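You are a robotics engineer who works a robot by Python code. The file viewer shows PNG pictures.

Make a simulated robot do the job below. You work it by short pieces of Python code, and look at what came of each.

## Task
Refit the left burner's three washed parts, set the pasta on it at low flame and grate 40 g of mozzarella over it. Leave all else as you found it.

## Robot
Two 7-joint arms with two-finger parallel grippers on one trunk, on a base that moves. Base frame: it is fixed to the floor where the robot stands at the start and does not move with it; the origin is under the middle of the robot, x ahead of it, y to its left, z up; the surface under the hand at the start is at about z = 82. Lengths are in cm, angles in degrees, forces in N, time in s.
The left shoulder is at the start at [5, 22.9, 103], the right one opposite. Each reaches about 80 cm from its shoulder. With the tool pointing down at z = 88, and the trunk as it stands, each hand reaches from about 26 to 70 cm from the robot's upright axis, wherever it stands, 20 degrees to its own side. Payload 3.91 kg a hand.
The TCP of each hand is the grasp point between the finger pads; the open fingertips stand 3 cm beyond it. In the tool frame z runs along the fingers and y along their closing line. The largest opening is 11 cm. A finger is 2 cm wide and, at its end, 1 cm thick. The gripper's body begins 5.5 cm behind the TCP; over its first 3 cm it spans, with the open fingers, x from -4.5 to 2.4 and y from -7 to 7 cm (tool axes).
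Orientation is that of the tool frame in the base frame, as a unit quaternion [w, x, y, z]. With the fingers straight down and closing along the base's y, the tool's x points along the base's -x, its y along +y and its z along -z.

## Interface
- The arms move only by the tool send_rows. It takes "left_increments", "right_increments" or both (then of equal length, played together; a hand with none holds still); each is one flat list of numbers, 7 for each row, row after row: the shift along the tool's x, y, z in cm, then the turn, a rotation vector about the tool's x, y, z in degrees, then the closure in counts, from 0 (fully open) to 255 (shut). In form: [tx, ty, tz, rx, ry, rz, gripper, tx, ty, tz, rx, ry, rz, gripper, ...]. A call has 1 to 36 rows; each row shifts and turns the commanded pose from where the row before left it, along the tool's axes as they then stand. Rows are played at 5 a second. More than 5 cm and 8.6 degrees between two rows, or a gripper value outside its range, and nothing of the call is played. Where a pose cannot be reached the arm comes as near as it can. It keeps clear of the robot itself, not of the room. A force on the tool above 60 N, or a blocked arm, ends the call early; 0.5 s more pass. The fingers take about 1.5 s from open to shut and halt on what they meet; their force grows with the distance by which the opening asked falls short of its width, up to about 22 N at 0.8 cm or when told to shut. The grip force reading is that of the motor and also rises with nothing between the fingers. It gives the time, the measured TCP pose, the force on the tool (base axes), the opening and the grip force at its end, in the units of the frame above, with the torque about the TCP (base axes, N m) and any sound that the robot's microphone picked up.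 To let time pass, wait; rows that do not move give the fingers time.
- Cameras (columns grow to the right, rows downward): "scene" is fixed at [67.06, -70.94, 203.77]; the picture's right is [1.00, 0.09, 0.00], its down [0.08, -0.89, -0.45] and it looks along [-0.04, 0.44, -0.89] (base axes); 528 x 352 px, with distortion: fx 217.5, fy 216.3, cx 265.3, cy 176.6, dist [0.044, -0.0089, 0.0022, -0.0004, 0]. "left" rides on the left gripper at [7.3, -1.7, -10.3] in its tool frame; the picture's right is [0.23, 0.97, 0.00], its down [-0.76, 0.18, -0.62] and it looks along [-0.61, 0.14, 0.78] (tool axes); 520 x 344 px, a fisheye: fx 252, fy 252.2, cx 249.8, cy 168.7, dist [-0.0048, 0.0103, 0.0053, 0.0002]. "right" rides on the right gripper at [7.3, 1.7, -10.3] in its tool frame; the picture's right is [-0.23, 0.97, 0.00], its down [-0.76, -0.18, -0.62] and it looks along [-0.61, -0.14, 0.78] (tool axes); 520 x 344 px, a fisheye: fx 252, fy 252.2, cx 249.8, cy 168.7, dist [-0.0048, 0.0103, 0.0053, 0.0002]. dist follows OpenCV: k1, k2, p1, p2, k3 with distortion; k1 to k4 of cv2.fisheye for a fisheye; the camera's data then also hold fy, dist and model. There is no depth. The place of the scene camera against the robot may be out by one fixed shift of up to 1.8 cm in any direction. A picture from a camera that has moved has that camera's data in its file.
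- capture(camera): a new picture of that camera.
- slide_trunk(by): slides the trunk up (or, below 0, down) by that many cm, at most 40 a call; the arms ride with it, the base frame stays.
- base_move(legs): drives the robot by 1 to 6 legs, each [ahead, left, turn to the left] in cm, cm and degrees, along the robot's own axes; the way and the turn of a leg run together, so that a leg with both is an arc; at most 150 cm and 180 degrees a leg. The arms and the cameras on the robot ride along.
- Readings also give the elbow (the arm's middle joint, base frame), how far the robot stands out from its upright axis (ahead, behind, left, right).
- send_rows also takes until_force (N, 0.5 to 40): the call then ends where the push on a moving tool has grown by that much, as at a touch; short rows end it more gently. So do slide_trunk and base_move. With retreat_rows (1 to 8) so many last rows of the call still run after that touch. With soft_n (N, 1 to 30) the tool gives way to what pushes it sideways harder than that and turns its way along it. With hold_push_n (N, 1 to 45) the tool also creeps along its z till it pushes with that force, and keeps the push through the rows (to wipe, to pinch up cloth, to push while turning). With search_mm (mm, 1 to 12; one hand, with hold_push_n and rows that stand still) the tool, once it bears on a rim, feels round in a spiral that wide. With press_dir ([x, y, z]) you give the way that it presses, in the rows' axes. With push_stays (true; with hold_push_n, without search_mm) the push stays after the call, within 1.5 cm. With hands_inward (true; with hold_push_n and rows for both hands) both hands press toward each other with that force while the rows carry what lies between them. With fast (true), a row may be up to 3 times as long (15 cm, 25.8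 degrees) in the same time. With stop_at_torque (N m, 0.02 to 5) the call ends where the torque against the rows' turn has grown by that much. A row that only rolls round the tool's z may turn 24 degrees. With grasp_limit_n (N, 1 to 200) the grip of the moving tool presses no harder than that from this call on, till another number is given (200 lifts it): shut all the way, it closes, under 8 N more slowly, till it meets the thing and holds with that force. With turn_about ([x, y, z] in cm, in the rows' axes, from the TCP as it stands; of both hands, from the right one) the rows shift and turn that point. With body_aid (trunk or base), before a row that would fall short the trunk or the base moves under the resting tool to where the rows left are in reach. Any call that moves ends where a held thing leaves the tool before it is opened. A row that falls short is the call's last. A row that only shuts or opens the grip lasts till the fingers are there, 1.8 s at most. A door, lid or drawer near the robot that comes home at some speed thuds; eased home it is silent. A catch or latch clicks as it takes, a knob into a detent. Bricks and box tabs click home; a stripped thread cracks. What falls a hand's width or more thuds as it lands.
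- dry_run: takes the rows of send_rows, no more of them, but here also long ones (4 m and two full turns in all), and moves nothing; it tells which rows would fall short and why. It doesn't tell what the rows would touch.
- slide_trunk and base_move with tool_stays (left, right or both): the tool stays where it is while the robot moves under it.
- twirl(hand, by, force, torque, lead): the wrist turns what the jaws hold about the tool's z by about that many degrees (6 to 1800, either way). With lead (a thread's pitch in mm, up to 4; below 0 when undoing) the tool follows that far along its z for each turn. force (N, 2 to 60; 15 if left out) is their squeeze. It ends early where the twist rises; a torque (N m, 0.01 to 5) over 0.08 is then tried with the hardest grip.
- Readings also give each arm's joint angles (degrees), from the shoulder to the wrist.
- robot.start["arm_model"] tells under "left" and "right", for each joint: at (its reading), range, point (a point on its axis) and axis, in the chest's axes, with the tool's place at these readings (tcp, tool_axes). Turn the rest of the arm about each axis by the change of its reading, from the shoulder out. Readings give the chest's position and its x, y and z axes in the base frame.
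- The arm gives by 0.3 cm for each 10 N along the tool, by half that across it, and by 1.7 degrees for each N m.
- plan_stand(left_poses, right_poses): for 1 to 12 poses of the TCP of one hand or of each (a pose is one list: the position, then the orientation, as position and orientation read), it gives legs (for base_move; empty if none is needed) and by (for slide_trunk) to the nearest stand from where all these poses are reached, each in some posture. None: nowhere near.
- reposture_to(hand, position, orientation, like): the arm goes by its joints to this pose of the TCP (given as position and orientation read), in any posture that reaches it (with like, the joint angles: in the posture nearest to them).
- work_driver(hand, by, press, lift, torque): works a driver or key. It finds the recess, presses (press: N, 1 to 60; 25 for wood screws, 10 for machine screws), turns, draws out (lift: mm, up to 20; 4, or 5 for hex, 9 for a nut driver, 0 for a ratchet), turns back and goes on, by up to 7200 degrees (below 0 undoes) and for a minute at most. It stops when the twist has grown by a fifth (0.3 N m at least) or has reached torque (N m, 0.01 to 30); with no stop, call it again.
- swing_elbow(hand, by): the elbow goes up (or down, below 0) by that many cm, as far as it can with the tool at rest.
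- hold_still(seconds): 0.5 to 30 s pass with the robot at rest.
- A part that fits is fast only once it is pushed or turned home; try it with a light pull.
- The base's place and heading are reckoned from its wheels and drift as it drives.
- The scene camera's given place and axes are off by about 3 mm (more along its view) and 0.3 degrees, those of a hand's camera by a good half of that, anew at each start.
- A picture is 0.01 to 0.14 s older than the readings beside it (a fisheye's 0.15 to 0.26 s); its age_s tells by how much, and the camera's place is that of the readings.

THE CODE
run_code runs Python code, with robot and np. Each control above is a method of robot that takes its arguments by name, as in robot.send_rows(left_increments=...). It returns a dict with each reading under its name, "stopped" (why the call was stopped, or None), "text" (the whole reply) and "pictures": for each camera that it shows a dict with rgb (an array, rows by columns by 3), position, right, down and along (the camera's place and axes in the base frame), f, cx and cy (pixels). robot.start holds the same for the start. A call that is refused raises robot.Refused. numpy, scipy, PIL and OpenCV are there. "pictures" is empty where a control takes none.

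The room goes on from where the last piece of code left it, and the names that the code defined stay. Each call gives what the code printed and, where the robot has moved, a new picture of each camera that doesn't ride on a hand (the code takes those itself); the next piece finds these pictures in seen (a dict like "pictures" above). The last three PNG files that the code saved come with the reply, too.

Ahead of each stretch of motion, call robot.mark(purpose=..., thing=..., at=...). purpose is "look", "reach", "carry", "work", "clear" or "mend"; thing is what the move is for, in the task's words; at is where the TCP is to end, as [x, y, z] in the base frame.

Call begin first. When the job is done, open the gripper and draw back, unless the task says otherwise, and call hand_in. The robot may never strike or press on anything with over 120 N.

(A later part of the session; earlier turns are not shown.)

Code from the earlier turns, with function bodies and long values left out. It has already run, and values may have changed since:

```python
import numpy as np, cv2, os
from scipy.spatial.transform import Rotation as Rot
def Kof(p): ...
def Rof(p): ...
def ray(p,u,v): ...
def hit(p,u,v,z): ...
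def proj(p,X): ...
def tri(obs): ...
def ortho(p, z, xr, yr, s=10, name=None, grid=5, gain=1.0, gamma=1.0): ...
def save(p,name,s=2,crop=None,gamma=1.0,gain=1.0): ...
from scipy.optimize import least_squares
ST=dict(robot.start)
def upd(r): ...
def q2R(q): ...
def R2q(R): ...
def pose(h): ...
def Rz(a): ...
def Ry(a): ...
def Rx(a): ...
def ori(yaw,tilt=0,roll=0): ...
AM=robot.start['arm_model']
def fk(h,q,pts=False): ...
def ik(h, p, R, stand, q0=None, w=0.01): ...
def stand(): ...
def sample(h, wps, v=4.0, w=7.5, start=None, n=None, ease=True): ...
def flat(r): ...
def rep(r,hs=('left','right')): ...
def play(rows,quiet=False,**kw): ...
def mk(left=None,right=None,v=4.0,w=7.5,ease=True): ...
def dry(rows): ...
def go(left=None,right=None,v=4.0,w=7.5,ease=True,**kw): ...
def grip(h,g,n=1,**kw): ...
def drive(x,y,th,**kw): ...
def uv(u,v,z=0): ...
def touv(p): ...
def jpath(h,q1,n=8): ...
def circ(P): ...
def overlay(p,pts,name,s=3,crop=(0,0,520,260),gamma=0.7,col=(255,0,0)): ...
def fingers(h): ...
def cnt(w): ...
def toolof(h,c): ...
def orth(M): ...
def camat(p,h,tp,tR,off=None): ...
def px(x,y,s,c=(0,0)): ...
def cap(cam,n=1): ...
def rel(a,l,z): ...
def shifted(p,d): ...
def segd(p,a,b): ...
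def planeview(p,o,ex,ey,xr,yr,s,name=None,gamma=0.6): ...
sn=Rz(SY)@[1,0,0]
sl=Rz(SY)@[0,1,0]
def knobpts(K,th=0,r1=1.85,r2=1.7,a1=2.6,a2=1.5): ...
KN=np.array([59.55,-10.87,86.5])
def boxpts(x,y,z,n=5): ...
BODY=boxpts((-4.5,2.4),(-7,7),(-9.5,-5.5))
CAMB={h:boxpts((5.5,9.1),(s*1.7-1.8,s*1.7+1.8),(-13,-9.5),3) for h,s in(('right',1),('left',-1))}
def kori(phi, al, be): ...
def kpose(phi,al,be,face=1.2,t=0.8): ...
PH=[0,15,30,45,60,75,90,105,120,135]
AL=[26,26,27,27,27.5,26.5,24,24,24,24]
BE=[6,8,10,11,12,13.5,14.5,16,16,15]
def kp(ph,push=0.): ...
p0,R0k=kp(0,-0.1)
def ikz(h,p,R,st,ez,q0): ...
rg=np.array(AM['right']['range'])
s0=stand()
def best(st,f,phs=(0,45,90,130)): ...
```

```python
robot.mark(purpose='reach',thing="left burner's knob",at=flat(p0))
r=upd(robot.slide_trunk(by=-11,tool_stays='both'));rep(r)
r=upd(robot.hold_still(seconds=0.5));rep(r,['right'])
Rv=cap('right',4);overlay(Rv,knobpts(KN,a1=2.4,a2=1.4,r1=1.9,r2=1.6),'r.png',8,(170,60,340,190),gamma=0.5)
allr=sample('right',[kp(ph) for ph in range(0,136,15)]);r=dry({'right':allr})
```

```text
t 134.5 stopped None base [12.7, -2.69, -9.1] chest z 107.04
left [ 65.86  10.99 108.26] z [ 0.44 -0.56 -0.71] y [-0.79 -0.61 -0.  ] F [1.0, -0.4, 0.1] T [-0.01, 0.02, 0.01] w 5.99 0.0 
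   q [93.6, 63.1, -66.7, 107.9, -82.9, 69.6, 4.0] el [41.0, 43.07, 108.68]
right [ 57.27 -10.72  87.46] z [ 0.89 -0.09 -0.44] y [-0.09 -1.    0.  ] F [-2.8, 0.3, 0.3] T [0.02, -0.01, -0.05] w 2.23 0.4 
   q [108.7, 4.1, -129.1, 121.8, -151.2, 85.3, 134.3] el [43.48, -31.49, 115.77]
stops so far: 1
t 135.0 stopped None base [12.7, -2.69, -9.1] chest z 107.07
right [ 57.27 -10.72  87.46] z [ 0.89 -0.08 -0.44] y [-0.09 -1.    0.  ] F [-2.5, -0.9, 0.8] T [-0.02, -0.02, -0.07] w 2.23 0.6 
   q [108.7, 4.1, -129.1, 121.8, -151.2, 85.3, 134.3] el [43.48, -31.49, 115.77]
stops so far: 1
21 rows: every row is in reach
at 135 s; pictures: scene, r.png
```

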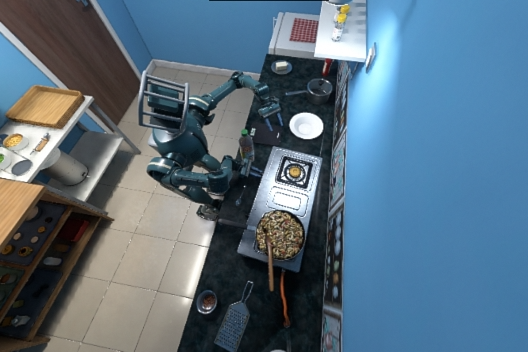

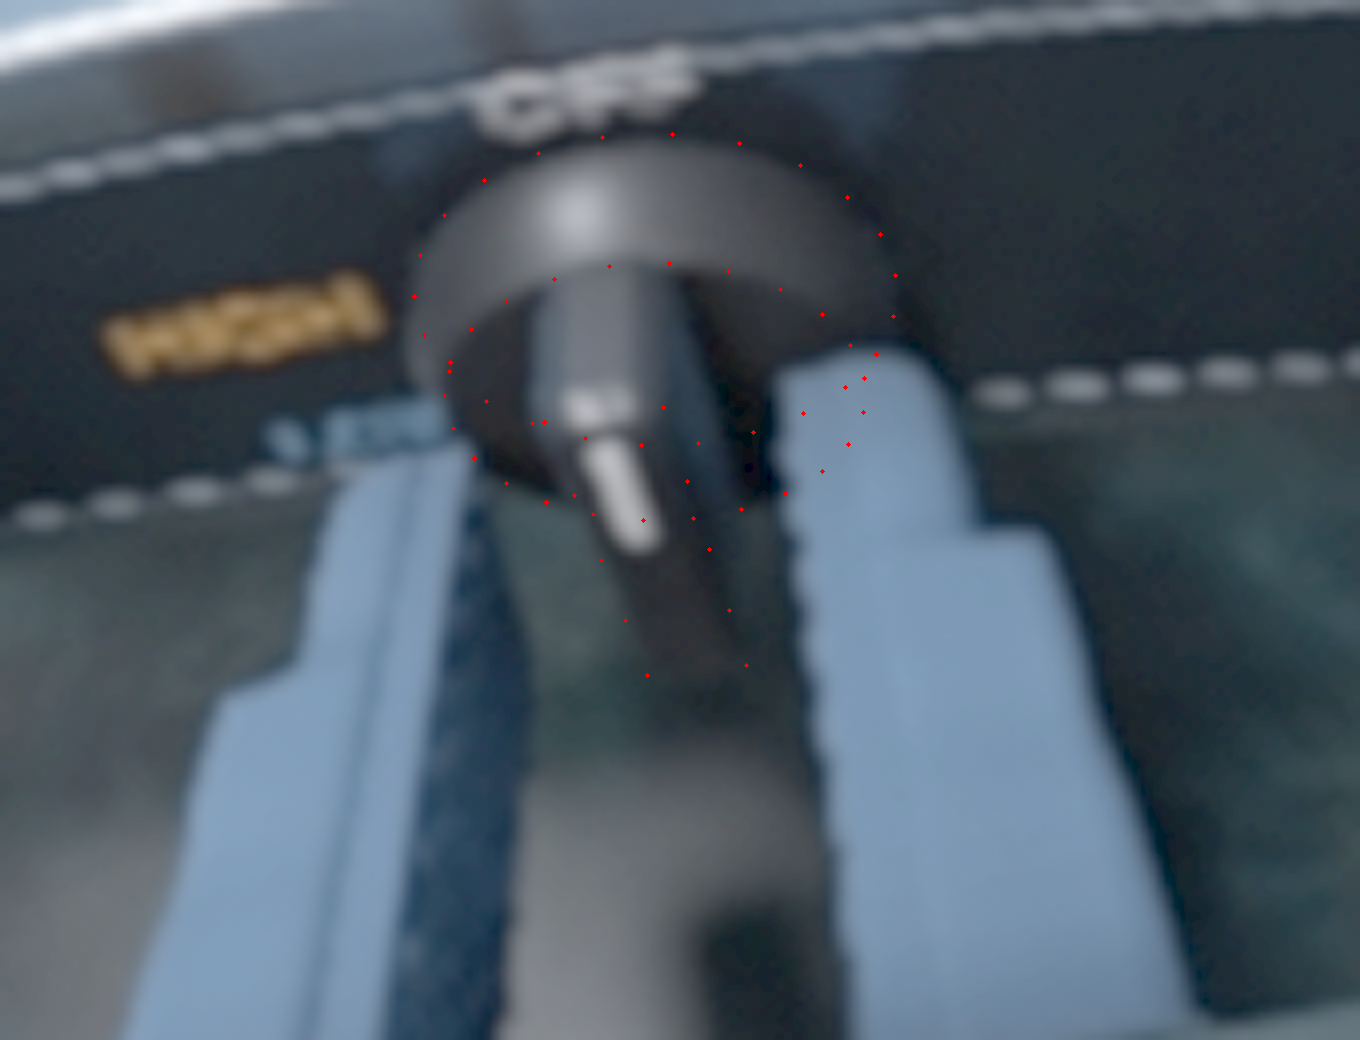

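```python
robot.mark(purpose='work',thing="left burner's knob",at=flat(p0+sn*0.3))
r=grip('right',255)
pa,Ra_=pose('right')
r=go(right=[(pa+sn*0.45+[0,0,0.1],None)],v=0.15,ease=False)
r=upd(robot.hold_still(seconds=0.5));rep(r,['right'])
print('went',(pose('right')[0]-pa)@sn)
Rw=cap('right',4);overlay(Rw,knobpts(KN,a1=2.4,a2=1.4,r1=1.9,r2=1.6),'r.png',8,(170,60,340,190),gamma=0.5)
```

```text
t 135.8 stopped None base [12.7, -2.69, -9.1] chest z 107.07
right [ 57.44 -10.78  87.46] z [ 0.89 -0.09 -0.44] y [-0.1 -1.   0. ] F [-3.3, -1.5, 1.0] T [0.02, -0.05, -0.25] w 1.0 22.2 
   q [108.6, 4.0, -129.1, 121.7, -151.0, 85.7, 134.5] el [43.4, -31.52, 115.62]
right joints allow a turn about the tool's z of: [60.0, -90.0]
stops so far: 1
t 136.8 stopped None base [12.69, -2.69, -9.1] chest z 107.15
right [ 57.44 -10.78  87.46] z [ 0.89 -0.09 -0.44] y [-0.1 -1.   0. ] F [-11.7, 1.2, 0.7] T [0.0, -0.15, -0.36] w 1.0 21.8 
   q [108.5, 4.1, -129.1, 121.5, -151.0, 85.6, 134.3] el [43.4, -31.52, 115.62]
right joints allow a turn about the tool's z of: [60.0, -90.0]
stops so far: 1
t 137.3 stopped None base [12.7, -2.69, -9.1] chest z 107.15
right [ 57.45 -10.78  87.46] z [ 0.89 -0.09 -0.44] y [-0.1 -1.   0. ] F [-12.8, 0.9, 0.3] T [-0.01, -0.17, -0.34] w 1.0 22.0 
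   q [108.5, 4.1, -129.1, 121.6, -151.0, 85.5, 134.3] el [43.4, -31.52, 115.62]
stops so far: 1
went 0.00979924704621331
at 137 s; pictures: scene, r.png
```

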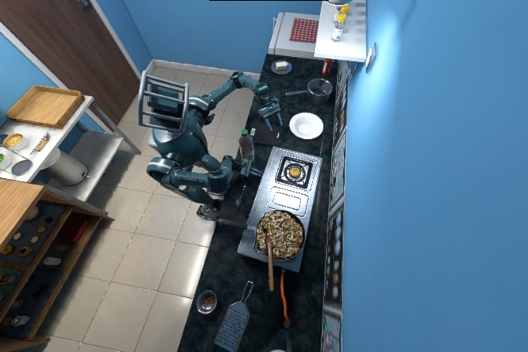

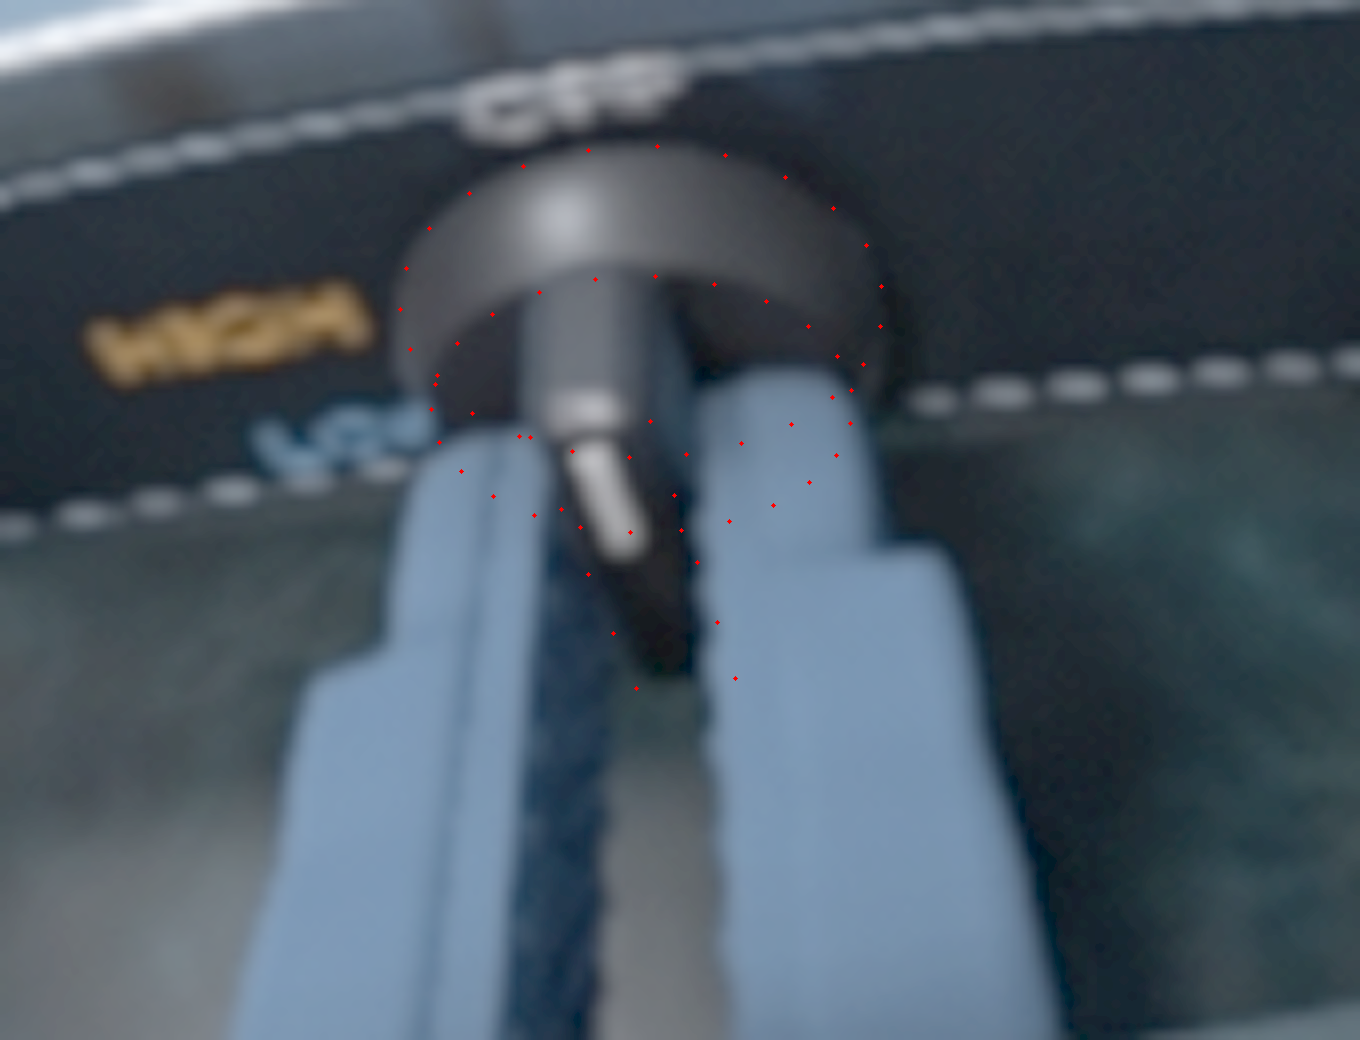

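```python
def kp(ph,push=0.):
    p,R,a,mis=kpose(ph,np.interp(ph,PH,AL),np.interp(ph,PH,BE),t=0.95);return p+sn*push,R
def krows(a,b,dz=0.,step=6.):
    phs=np.linspace(a,b,int(np.ceil(abs(b-a)/step))+1);P=[kp(x) for x in phs];rows=[]
    for i in range(len(P)-1):
        (p,R),(q,S)=P[i],P[i+1];d=q-p+np.array([0,0,dz/(len(P)-1)])
        rows.append(np.r_[R.T@d,np.degrees(Rot.from_matrix(R.T@S).as_rotvec()),255])
    return np.array(rows)
Lb=cap('left',4)
rows={'right':krows(0,92,0.08)};r=dry(rows)
if 'fall short' not in r['text']:
    r=play(rows,stop_at_torque=0.45)
    r=upd(robot.hold_still(seconds=0.5));rep(r,['right'])
    Rw=cap('right',3);save(Rw,'r.png',8,(170,60,340,190),gamma=0.5);Lw=cap('left',3);save(Lw,'l.png',5,(150,0,420,140),gamma=0.8);save(cap('scene',3),'s.png',10,(235,130,335,210))
```

```text
16 rows: every row is in reach
t 141.1 stopped None base [12.7, -2.69, -9.1] chest z 106.83
right [ 56.97 -11.61  87.96] z [ 0.92  0.03 -0.4 ] y [ 0.4  -0.05  0.91] F [-16.2, -10.3, 10.4] T [-0.13, -0.23, -0.57] w 1.24 21.7 
   q [122.1, -5.6, -143.1, 125.9, -155.6, 75.0, 65.6] el [41.71, -26.09, 121.74]
right joints allow a turn about the tool's z of: [130.0, -240.0]
stops so far: 1
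t 141.6 stopped None base [12.7, -2.69, -9.1] chest z 106.83
right [ 56.97 -11.61  87.97] z [ 0.92  0.03 -0.4 ] y [ 0.4  -0.05  0.91] F [-17.1, -11.1, 10.2] T [-0.11, -0.27, -0.54] w 1.24 22.0 
   q [122.2, -5.6, -143.1, 125.9, -155.6, 75.0, 65.6] el [41.71, -26.09, 121.74]
stops so far: 1
at 142 s; pictures: scene, r.png, l.png, s.png
```

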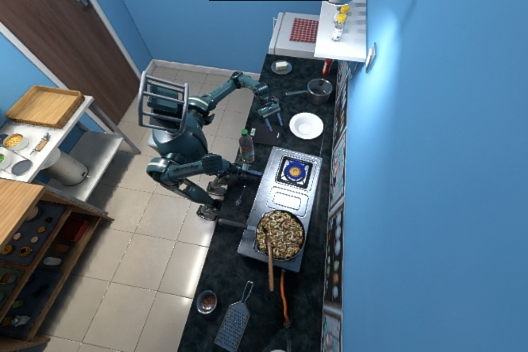

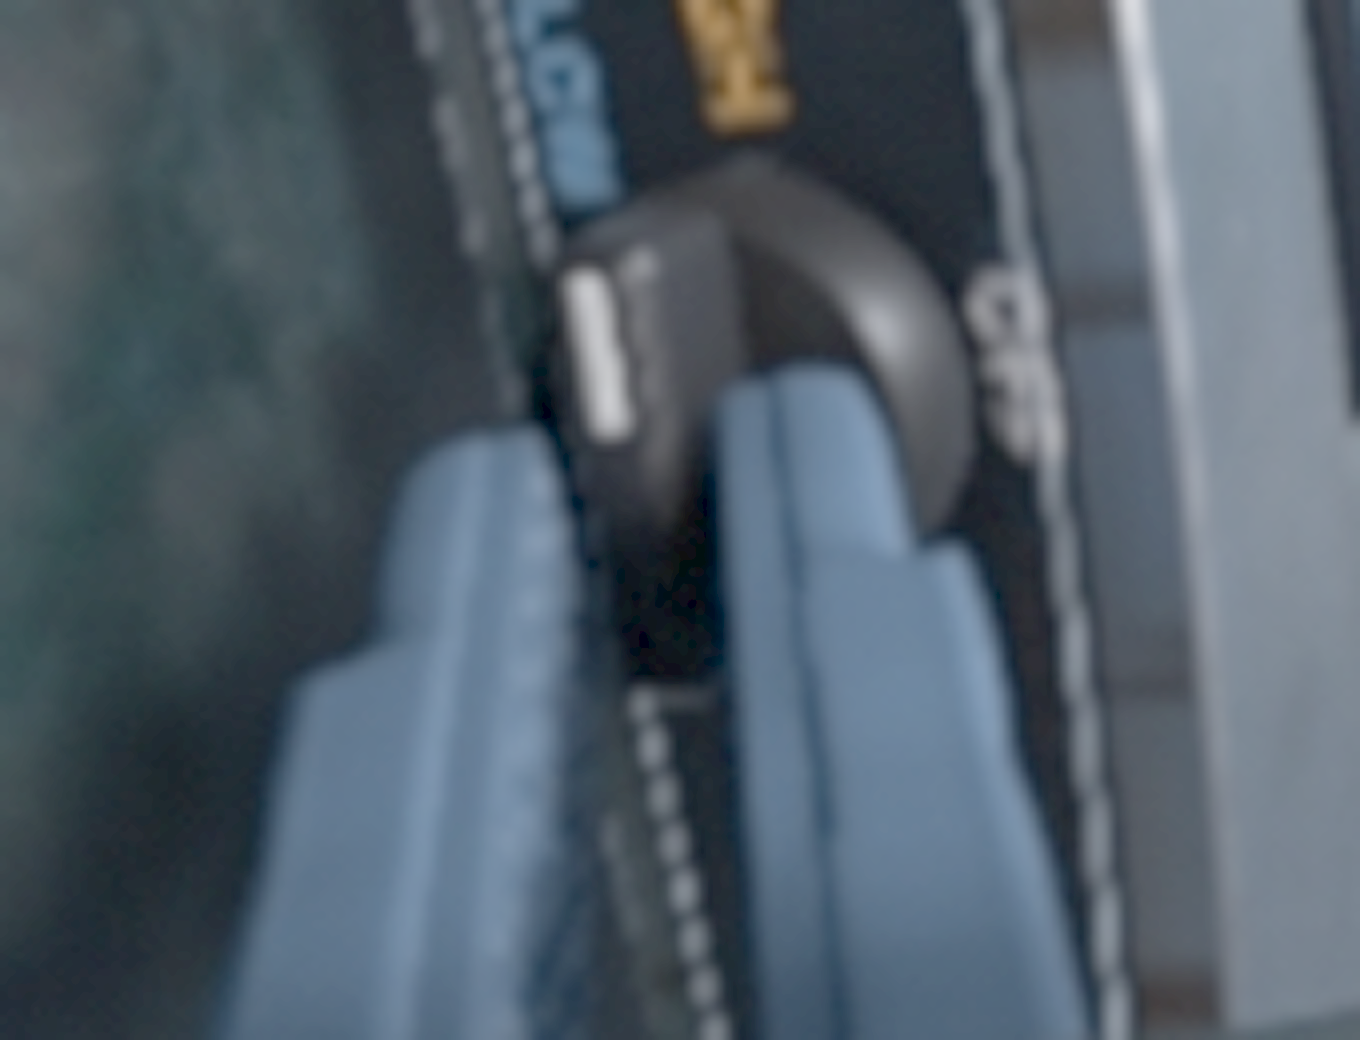

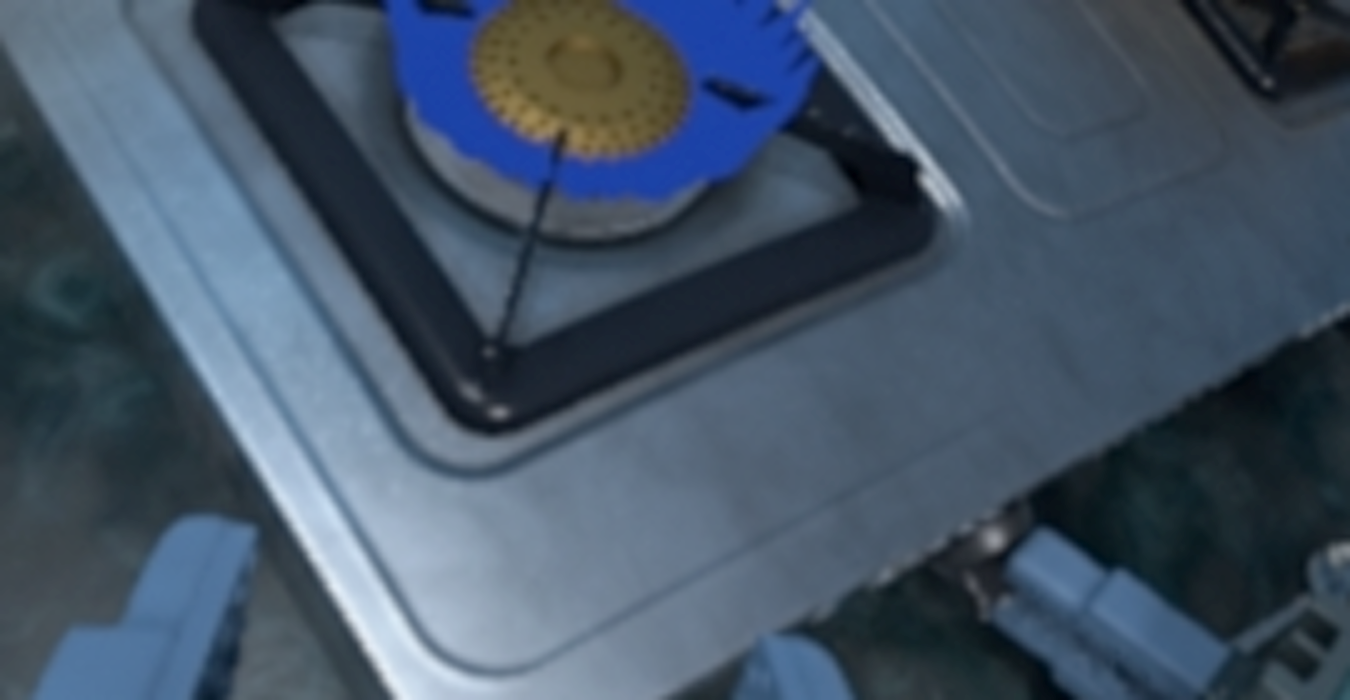

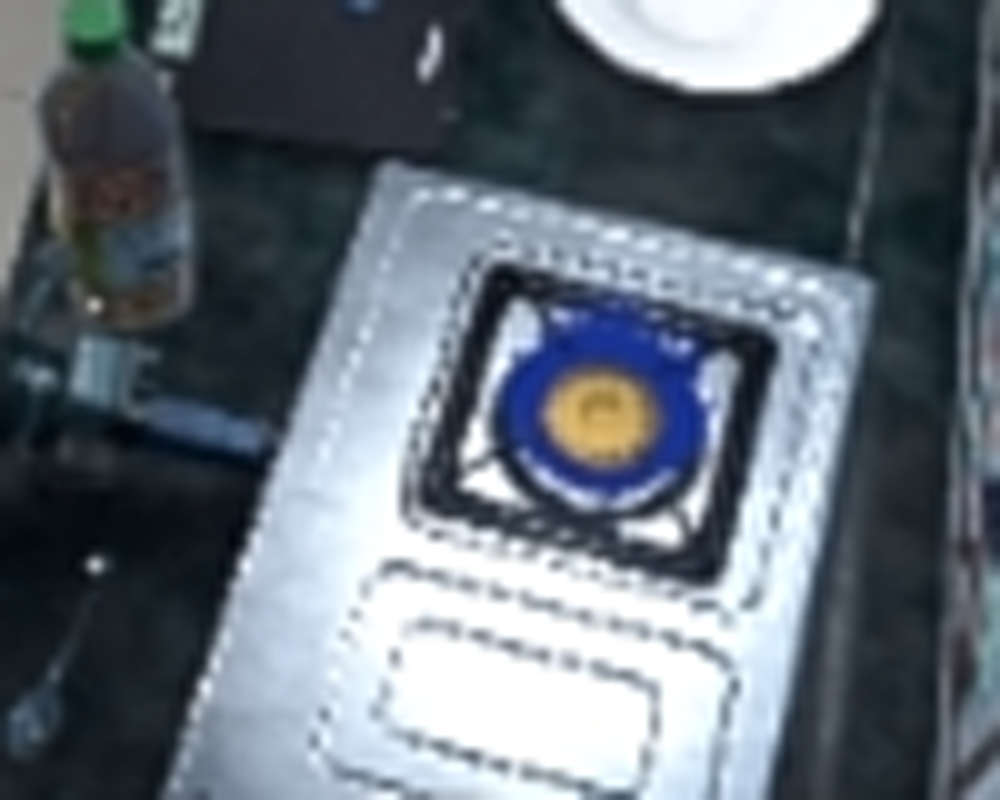

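```python
overlay(Rw,knobpts(KN,th=92,a1=2.4,a2=1.3,r1=1.9,r2=1.6),'r.png',8,(170,60,340,190),gamma=0.5)
p,R=pose('right');pv=p+R@[0,0,2.6];print('pivot in knob frame',(pv-KN)@sn,(pv-KN)@sl,pv[2]-KN[2]);q,S=kp(92);print(q,np.degrees(Rot.from_matrix(R@S.T).as_rotvec()))
W=np.vstack([BODY,CAMB['right']])@R.T+p;print(W[W[:,2].argmin()])
planeview(Rw,KN+sn*2.45,-sl,np.array([0,0,1.]),(-7,5),(-4,4),70,'o1.png',gamma=0.5)
save(Lw,'l.png',10,(320,70,440,150),gamma=0.5)
```

```text
pivot in knob frame -0.071058153751643 -0.753627754110433 0.4220618921671502
[ 57.29 -11.03  87.56] [-0.43 -0.37 -1.23]
[ 49.12 -15.95  83.5 ]
at 142 s; pictures: r.png, o1.png, l.png
```

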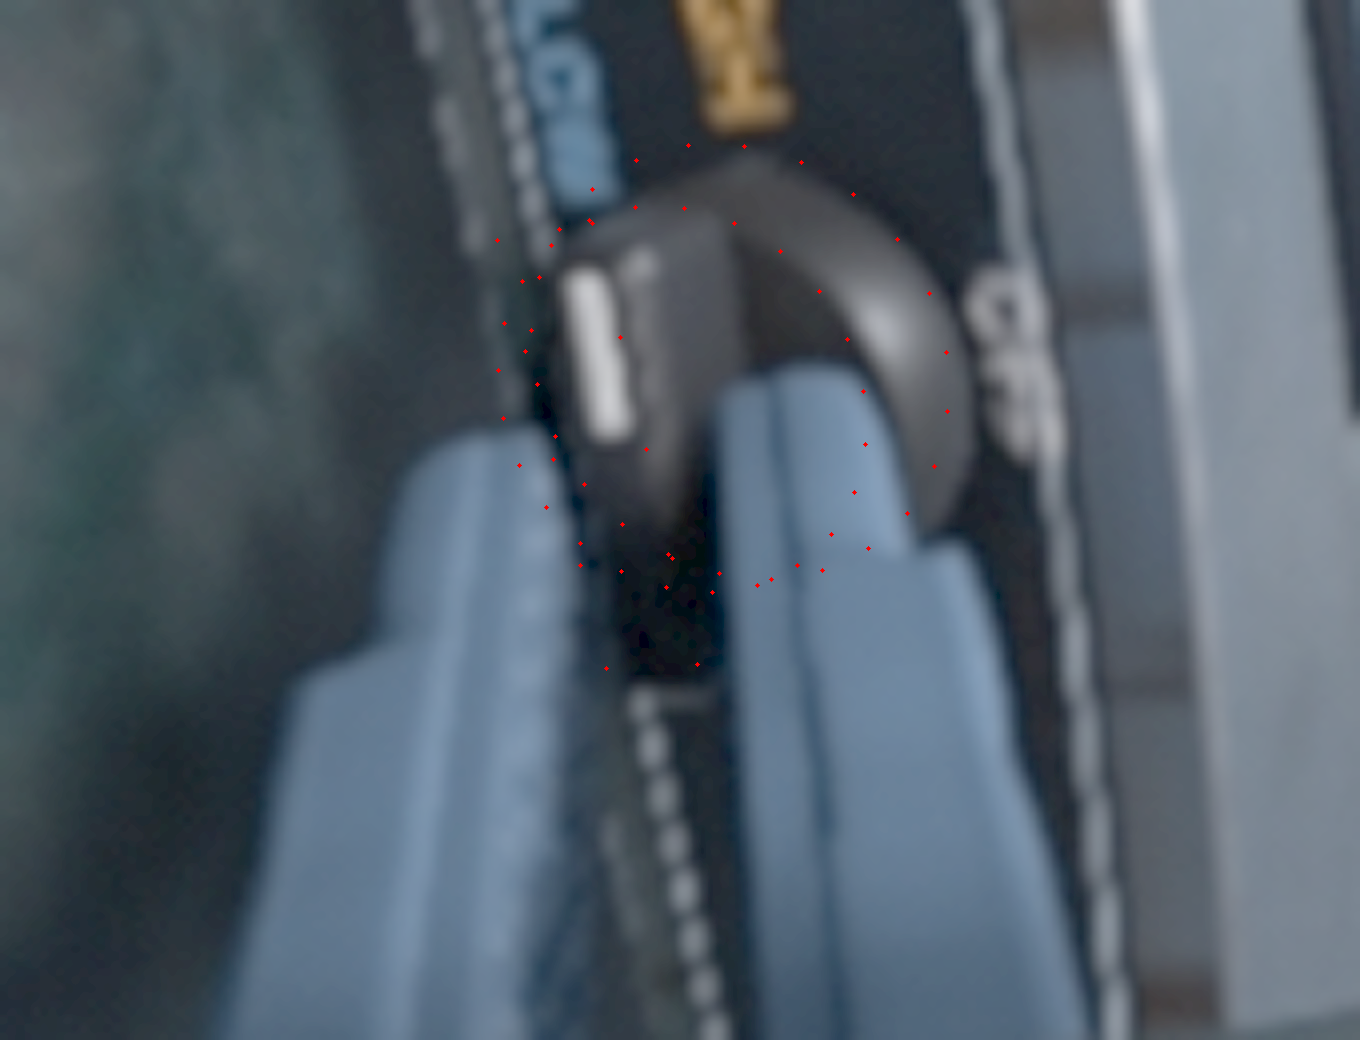

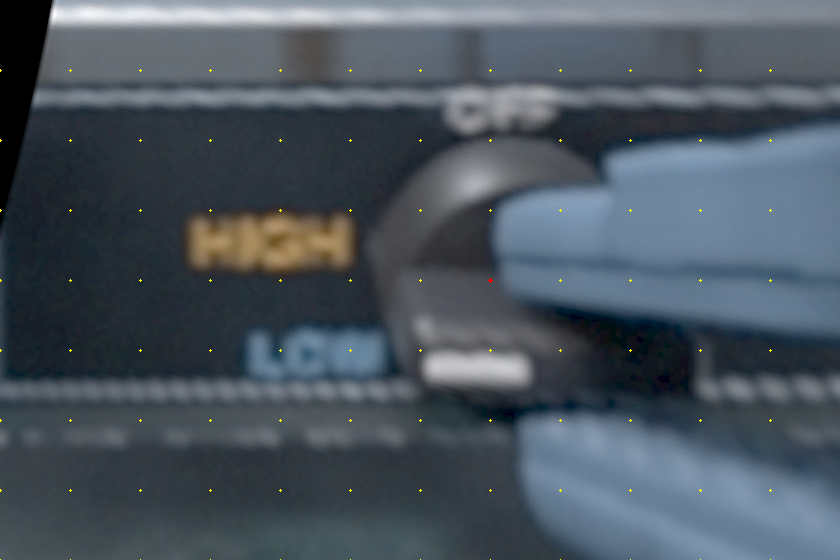

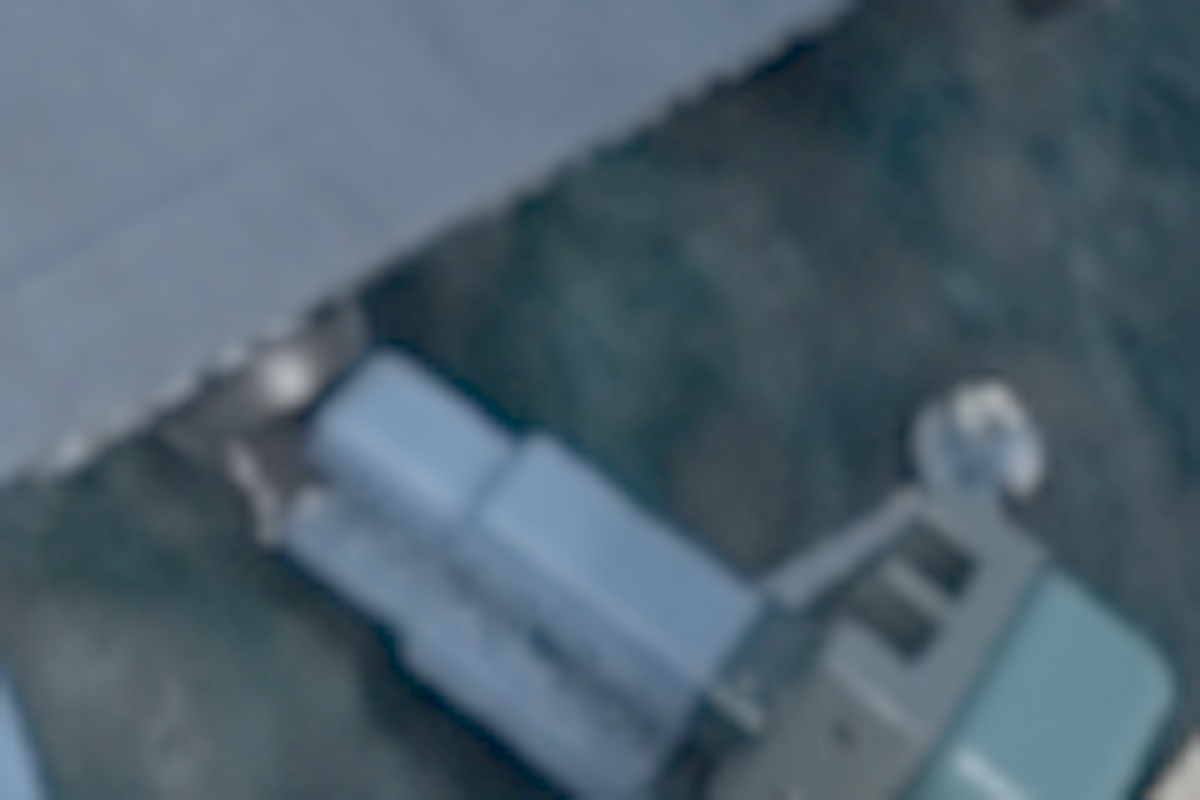

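```python
def krows2(a,b,off,relief,step=4.):
    phs=np.linspace(a,b,int(np.ceil(abs(b-a)/step))+1);P=[]
    for i,x in enumerate(phs):
        p,R=kp(x);P.append((p+Rot.from_rotvec(-sn*np.radians(x-a)).apply(off)+relief*min(i/2,1),R))
    return np.array([np.r_[P[i][1].T@(P[i+1][0]-P[i][0]),np.degrees(Rot.from_matrix(P[i][1].T@P[i+1][1]).as_rotvec()),255] for i in range(len(P)-1)])
off=-0.5*sl+np.array([0,0,0.2])
rows={'right':krows2(92,120,off,np.array([-0.35,-0.35,0.38]))};r=dry(rows)
if 'fall short' not in r['text']:
    r=play(rows,stop_at_torque=0.3)
    r=upd(robot.hold_still(seconds=0.5));rep(r,['right'])
    Rw=cap('right',3);planeview(Rw,KN+sn*0.0,-sl,np.array([0,0,1.]),(-7,5),(-4,4),70,'o1.png',gamma=0.5);Lw2=cap('left',3);save(Lw2,'l.png',5,(150,0,420,140),gamma=0.8);save(Rw,'r.png',8,(170,40,340,190),gamma=0.5)
```

```text
7 rows: every row is in reach
t 143.3 stopped None base [12.7, -2.69, -9.1] chest z 107.18
right [ 56.77 -11.55  88.31] z [ 0.91  0.06 -0.41] y [0.35 0.43 0.84] F [-13.4, -2.8, 5.0] T [-0.11, -0.21, -0.19] w 1.1 21.7 
   q [123.2, -4.7, -143.7, 127.0, -157.8, 73.3, 38.2] el [41.23, -26.46, 122.78]
right joints allow a turn about the tool's z of: [150.0, -210.0]
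heard: click
stops so far: 1
t 143.8 stopped None base [12.7, -2.69, -9.1] chest z 107.17
right [ 56.77 -11.55  88.31] z [ 0.91  0.06 -0.41] y [0.35 0.43 0.84] F [-13.3, -3.6, 6.0] T [-0.09, -0.22, -0.17] w 1.1 22.7 
   q [123.2, -4.8, -143.7, 127.0, -157.7, 73.3, 38.2] el [41.23, -26.46, 122.78]
stops so far: 1
at 144 s; pictures: scene, o1.png, l.png, r.png
```

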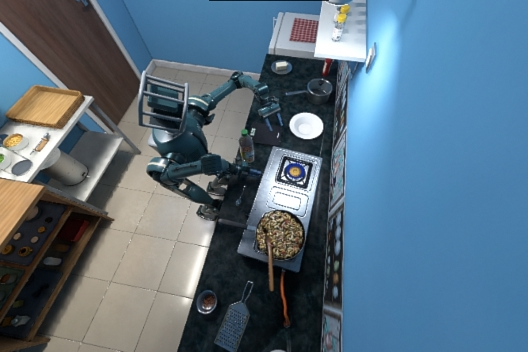

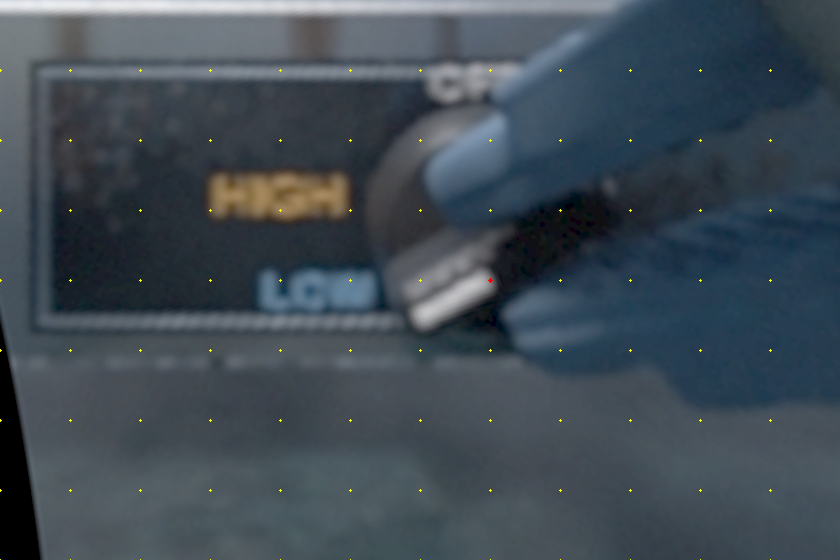

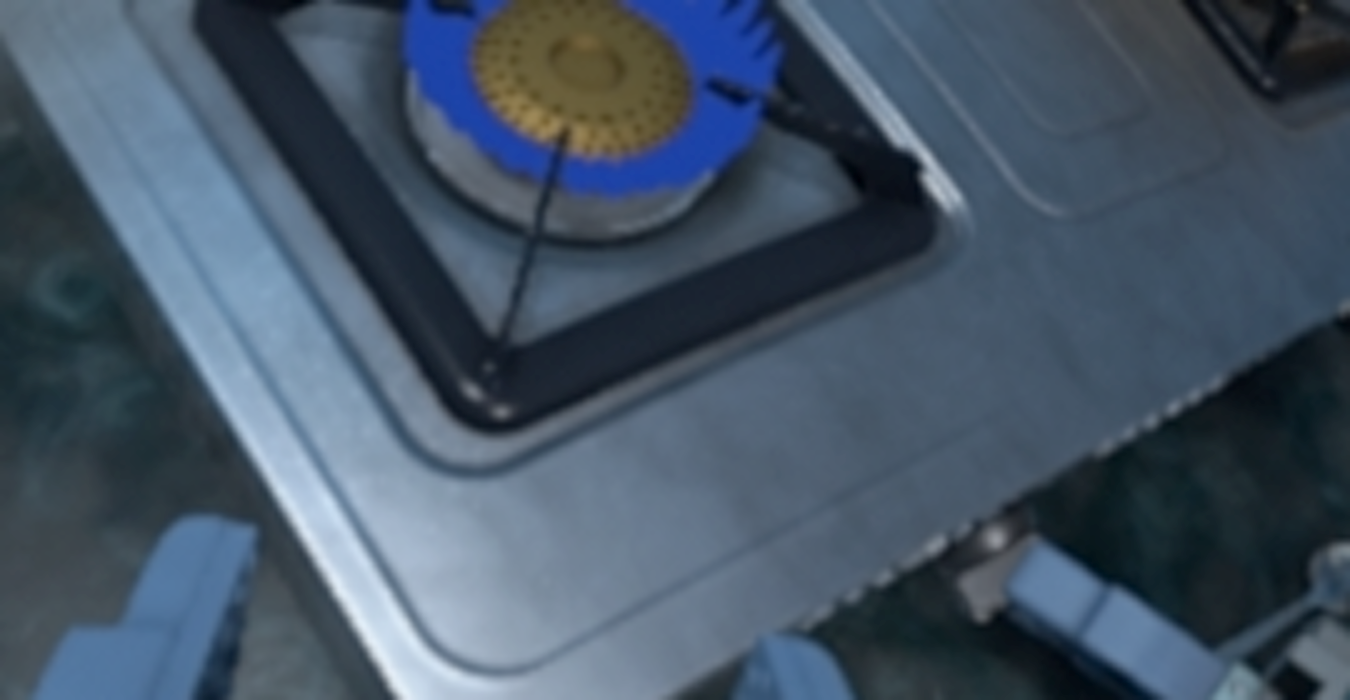

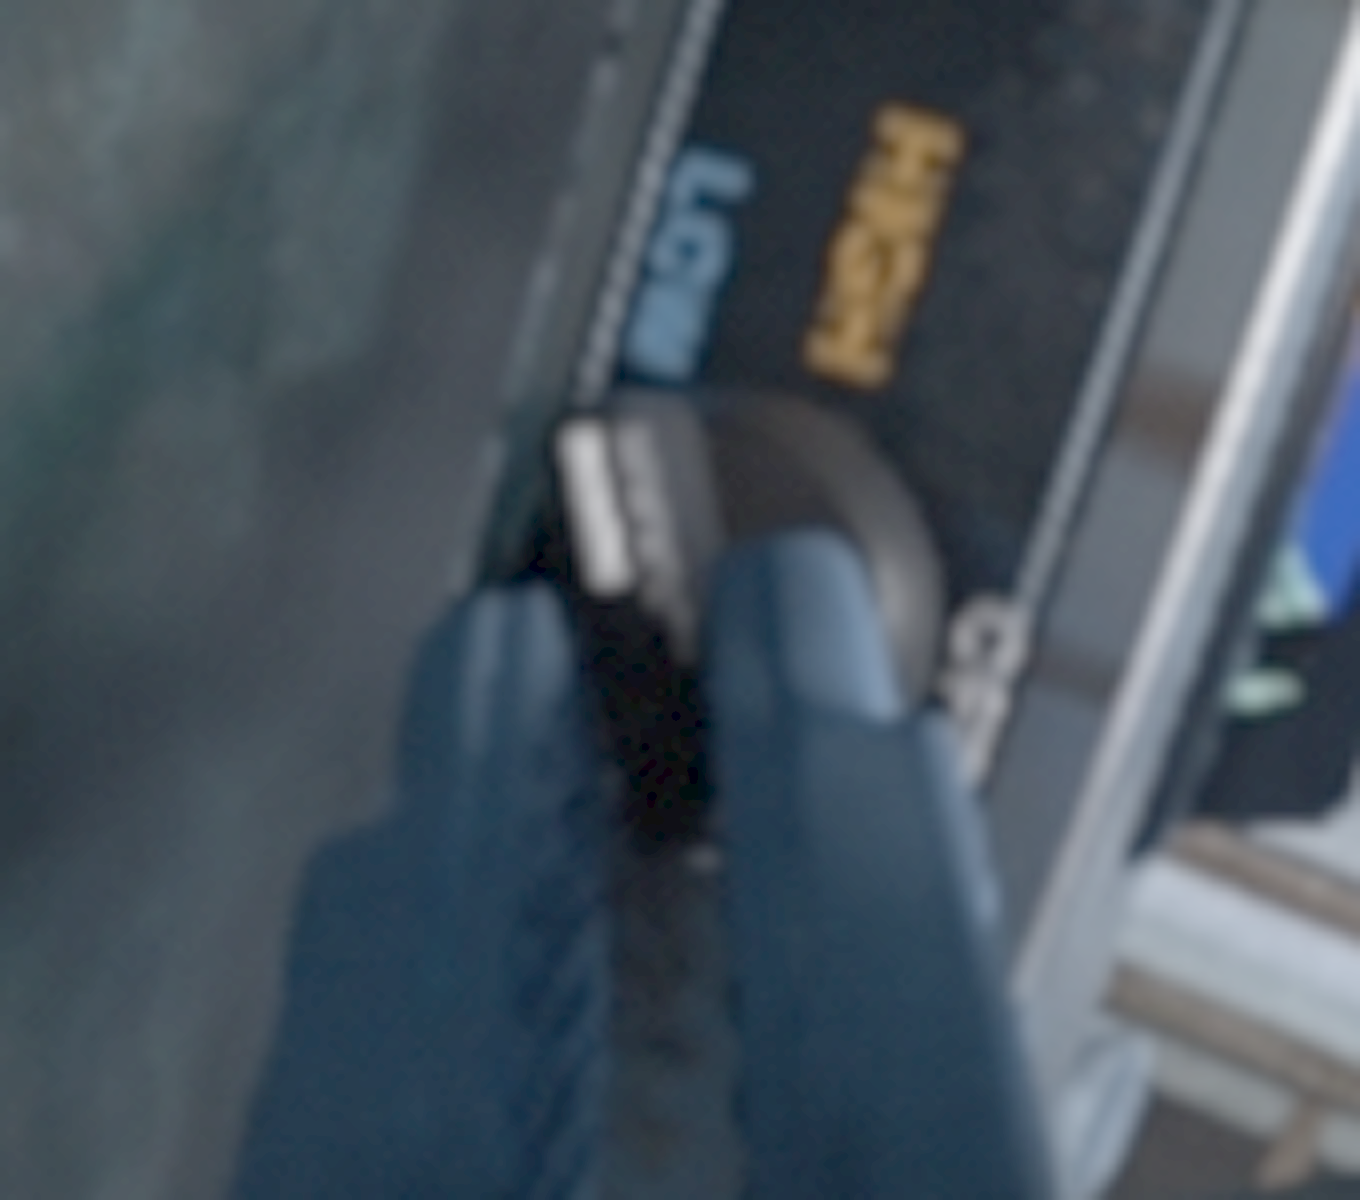

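```python
off2=Rot.from_rotvec(-sn*np.radians(28)).apply(off)
rows={'right':krows2(120,138,off2,np.array([-0.2,-0.08,0.12]),step=3)};r=dry(rows)
if 'fall short' not in r['text']:
    r=play(rows,stop_at_torque=0.15)
    r=upd(robot.hold_still(seconds=0.6));rep(r,['right'])
    Rw=cap('right',3);planeview(Rw,KN+sn*0.0,-sl,np.array([0,0,1.]),(-7,5),(-4,4),70,'o1.png',gamma=0.5);Lw3=cap('left',3);save(Lw3,'l.png',5,(150,0,420,140),gamma=0.8);save(Rw,'r.png',3,gamma=0.6)
```

```text
6 rows: every row is in reach
t 145.3 stopped None base [12.69, -2.69, -9.1] chest z 107.05
right [ 56.81 -11.31  88.42] z [ 0.91  0.05 -0.41] y [0.26 0.7  0.66] F [-13.1, -2.4, -0.7] T [-0.02, -0.1, -0.08] w 0.94 22.2 
   q [124.0, -5.3, -143.3, 127.0, -156.4, 72.8, 19.0] el [41.09, -26.23, 122.84]
right joints allow a turn about the tool's z of: [180.0, -190.0]
stops so far: 1
t 145.9 stopped None base [12.7, -2.69, -9.1] chest z 107.06
right [ 56.82 -11.31  88.42] z [ 0.91  0.06 -0.41] y [0.26 0.7  0.67] F [-13.3, -1.5, 0.7] T [-0.08, -0.09, -0.08] w 0.94 22.0 
   q [124.0, -5.3, -143.4, 127.0, -156.5, 72.8, 19.0] el [41.21, -26.01, 122.92]
stops so far: 1
at 146 s; pictures: scene, o1.png, l.png, r.png
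```

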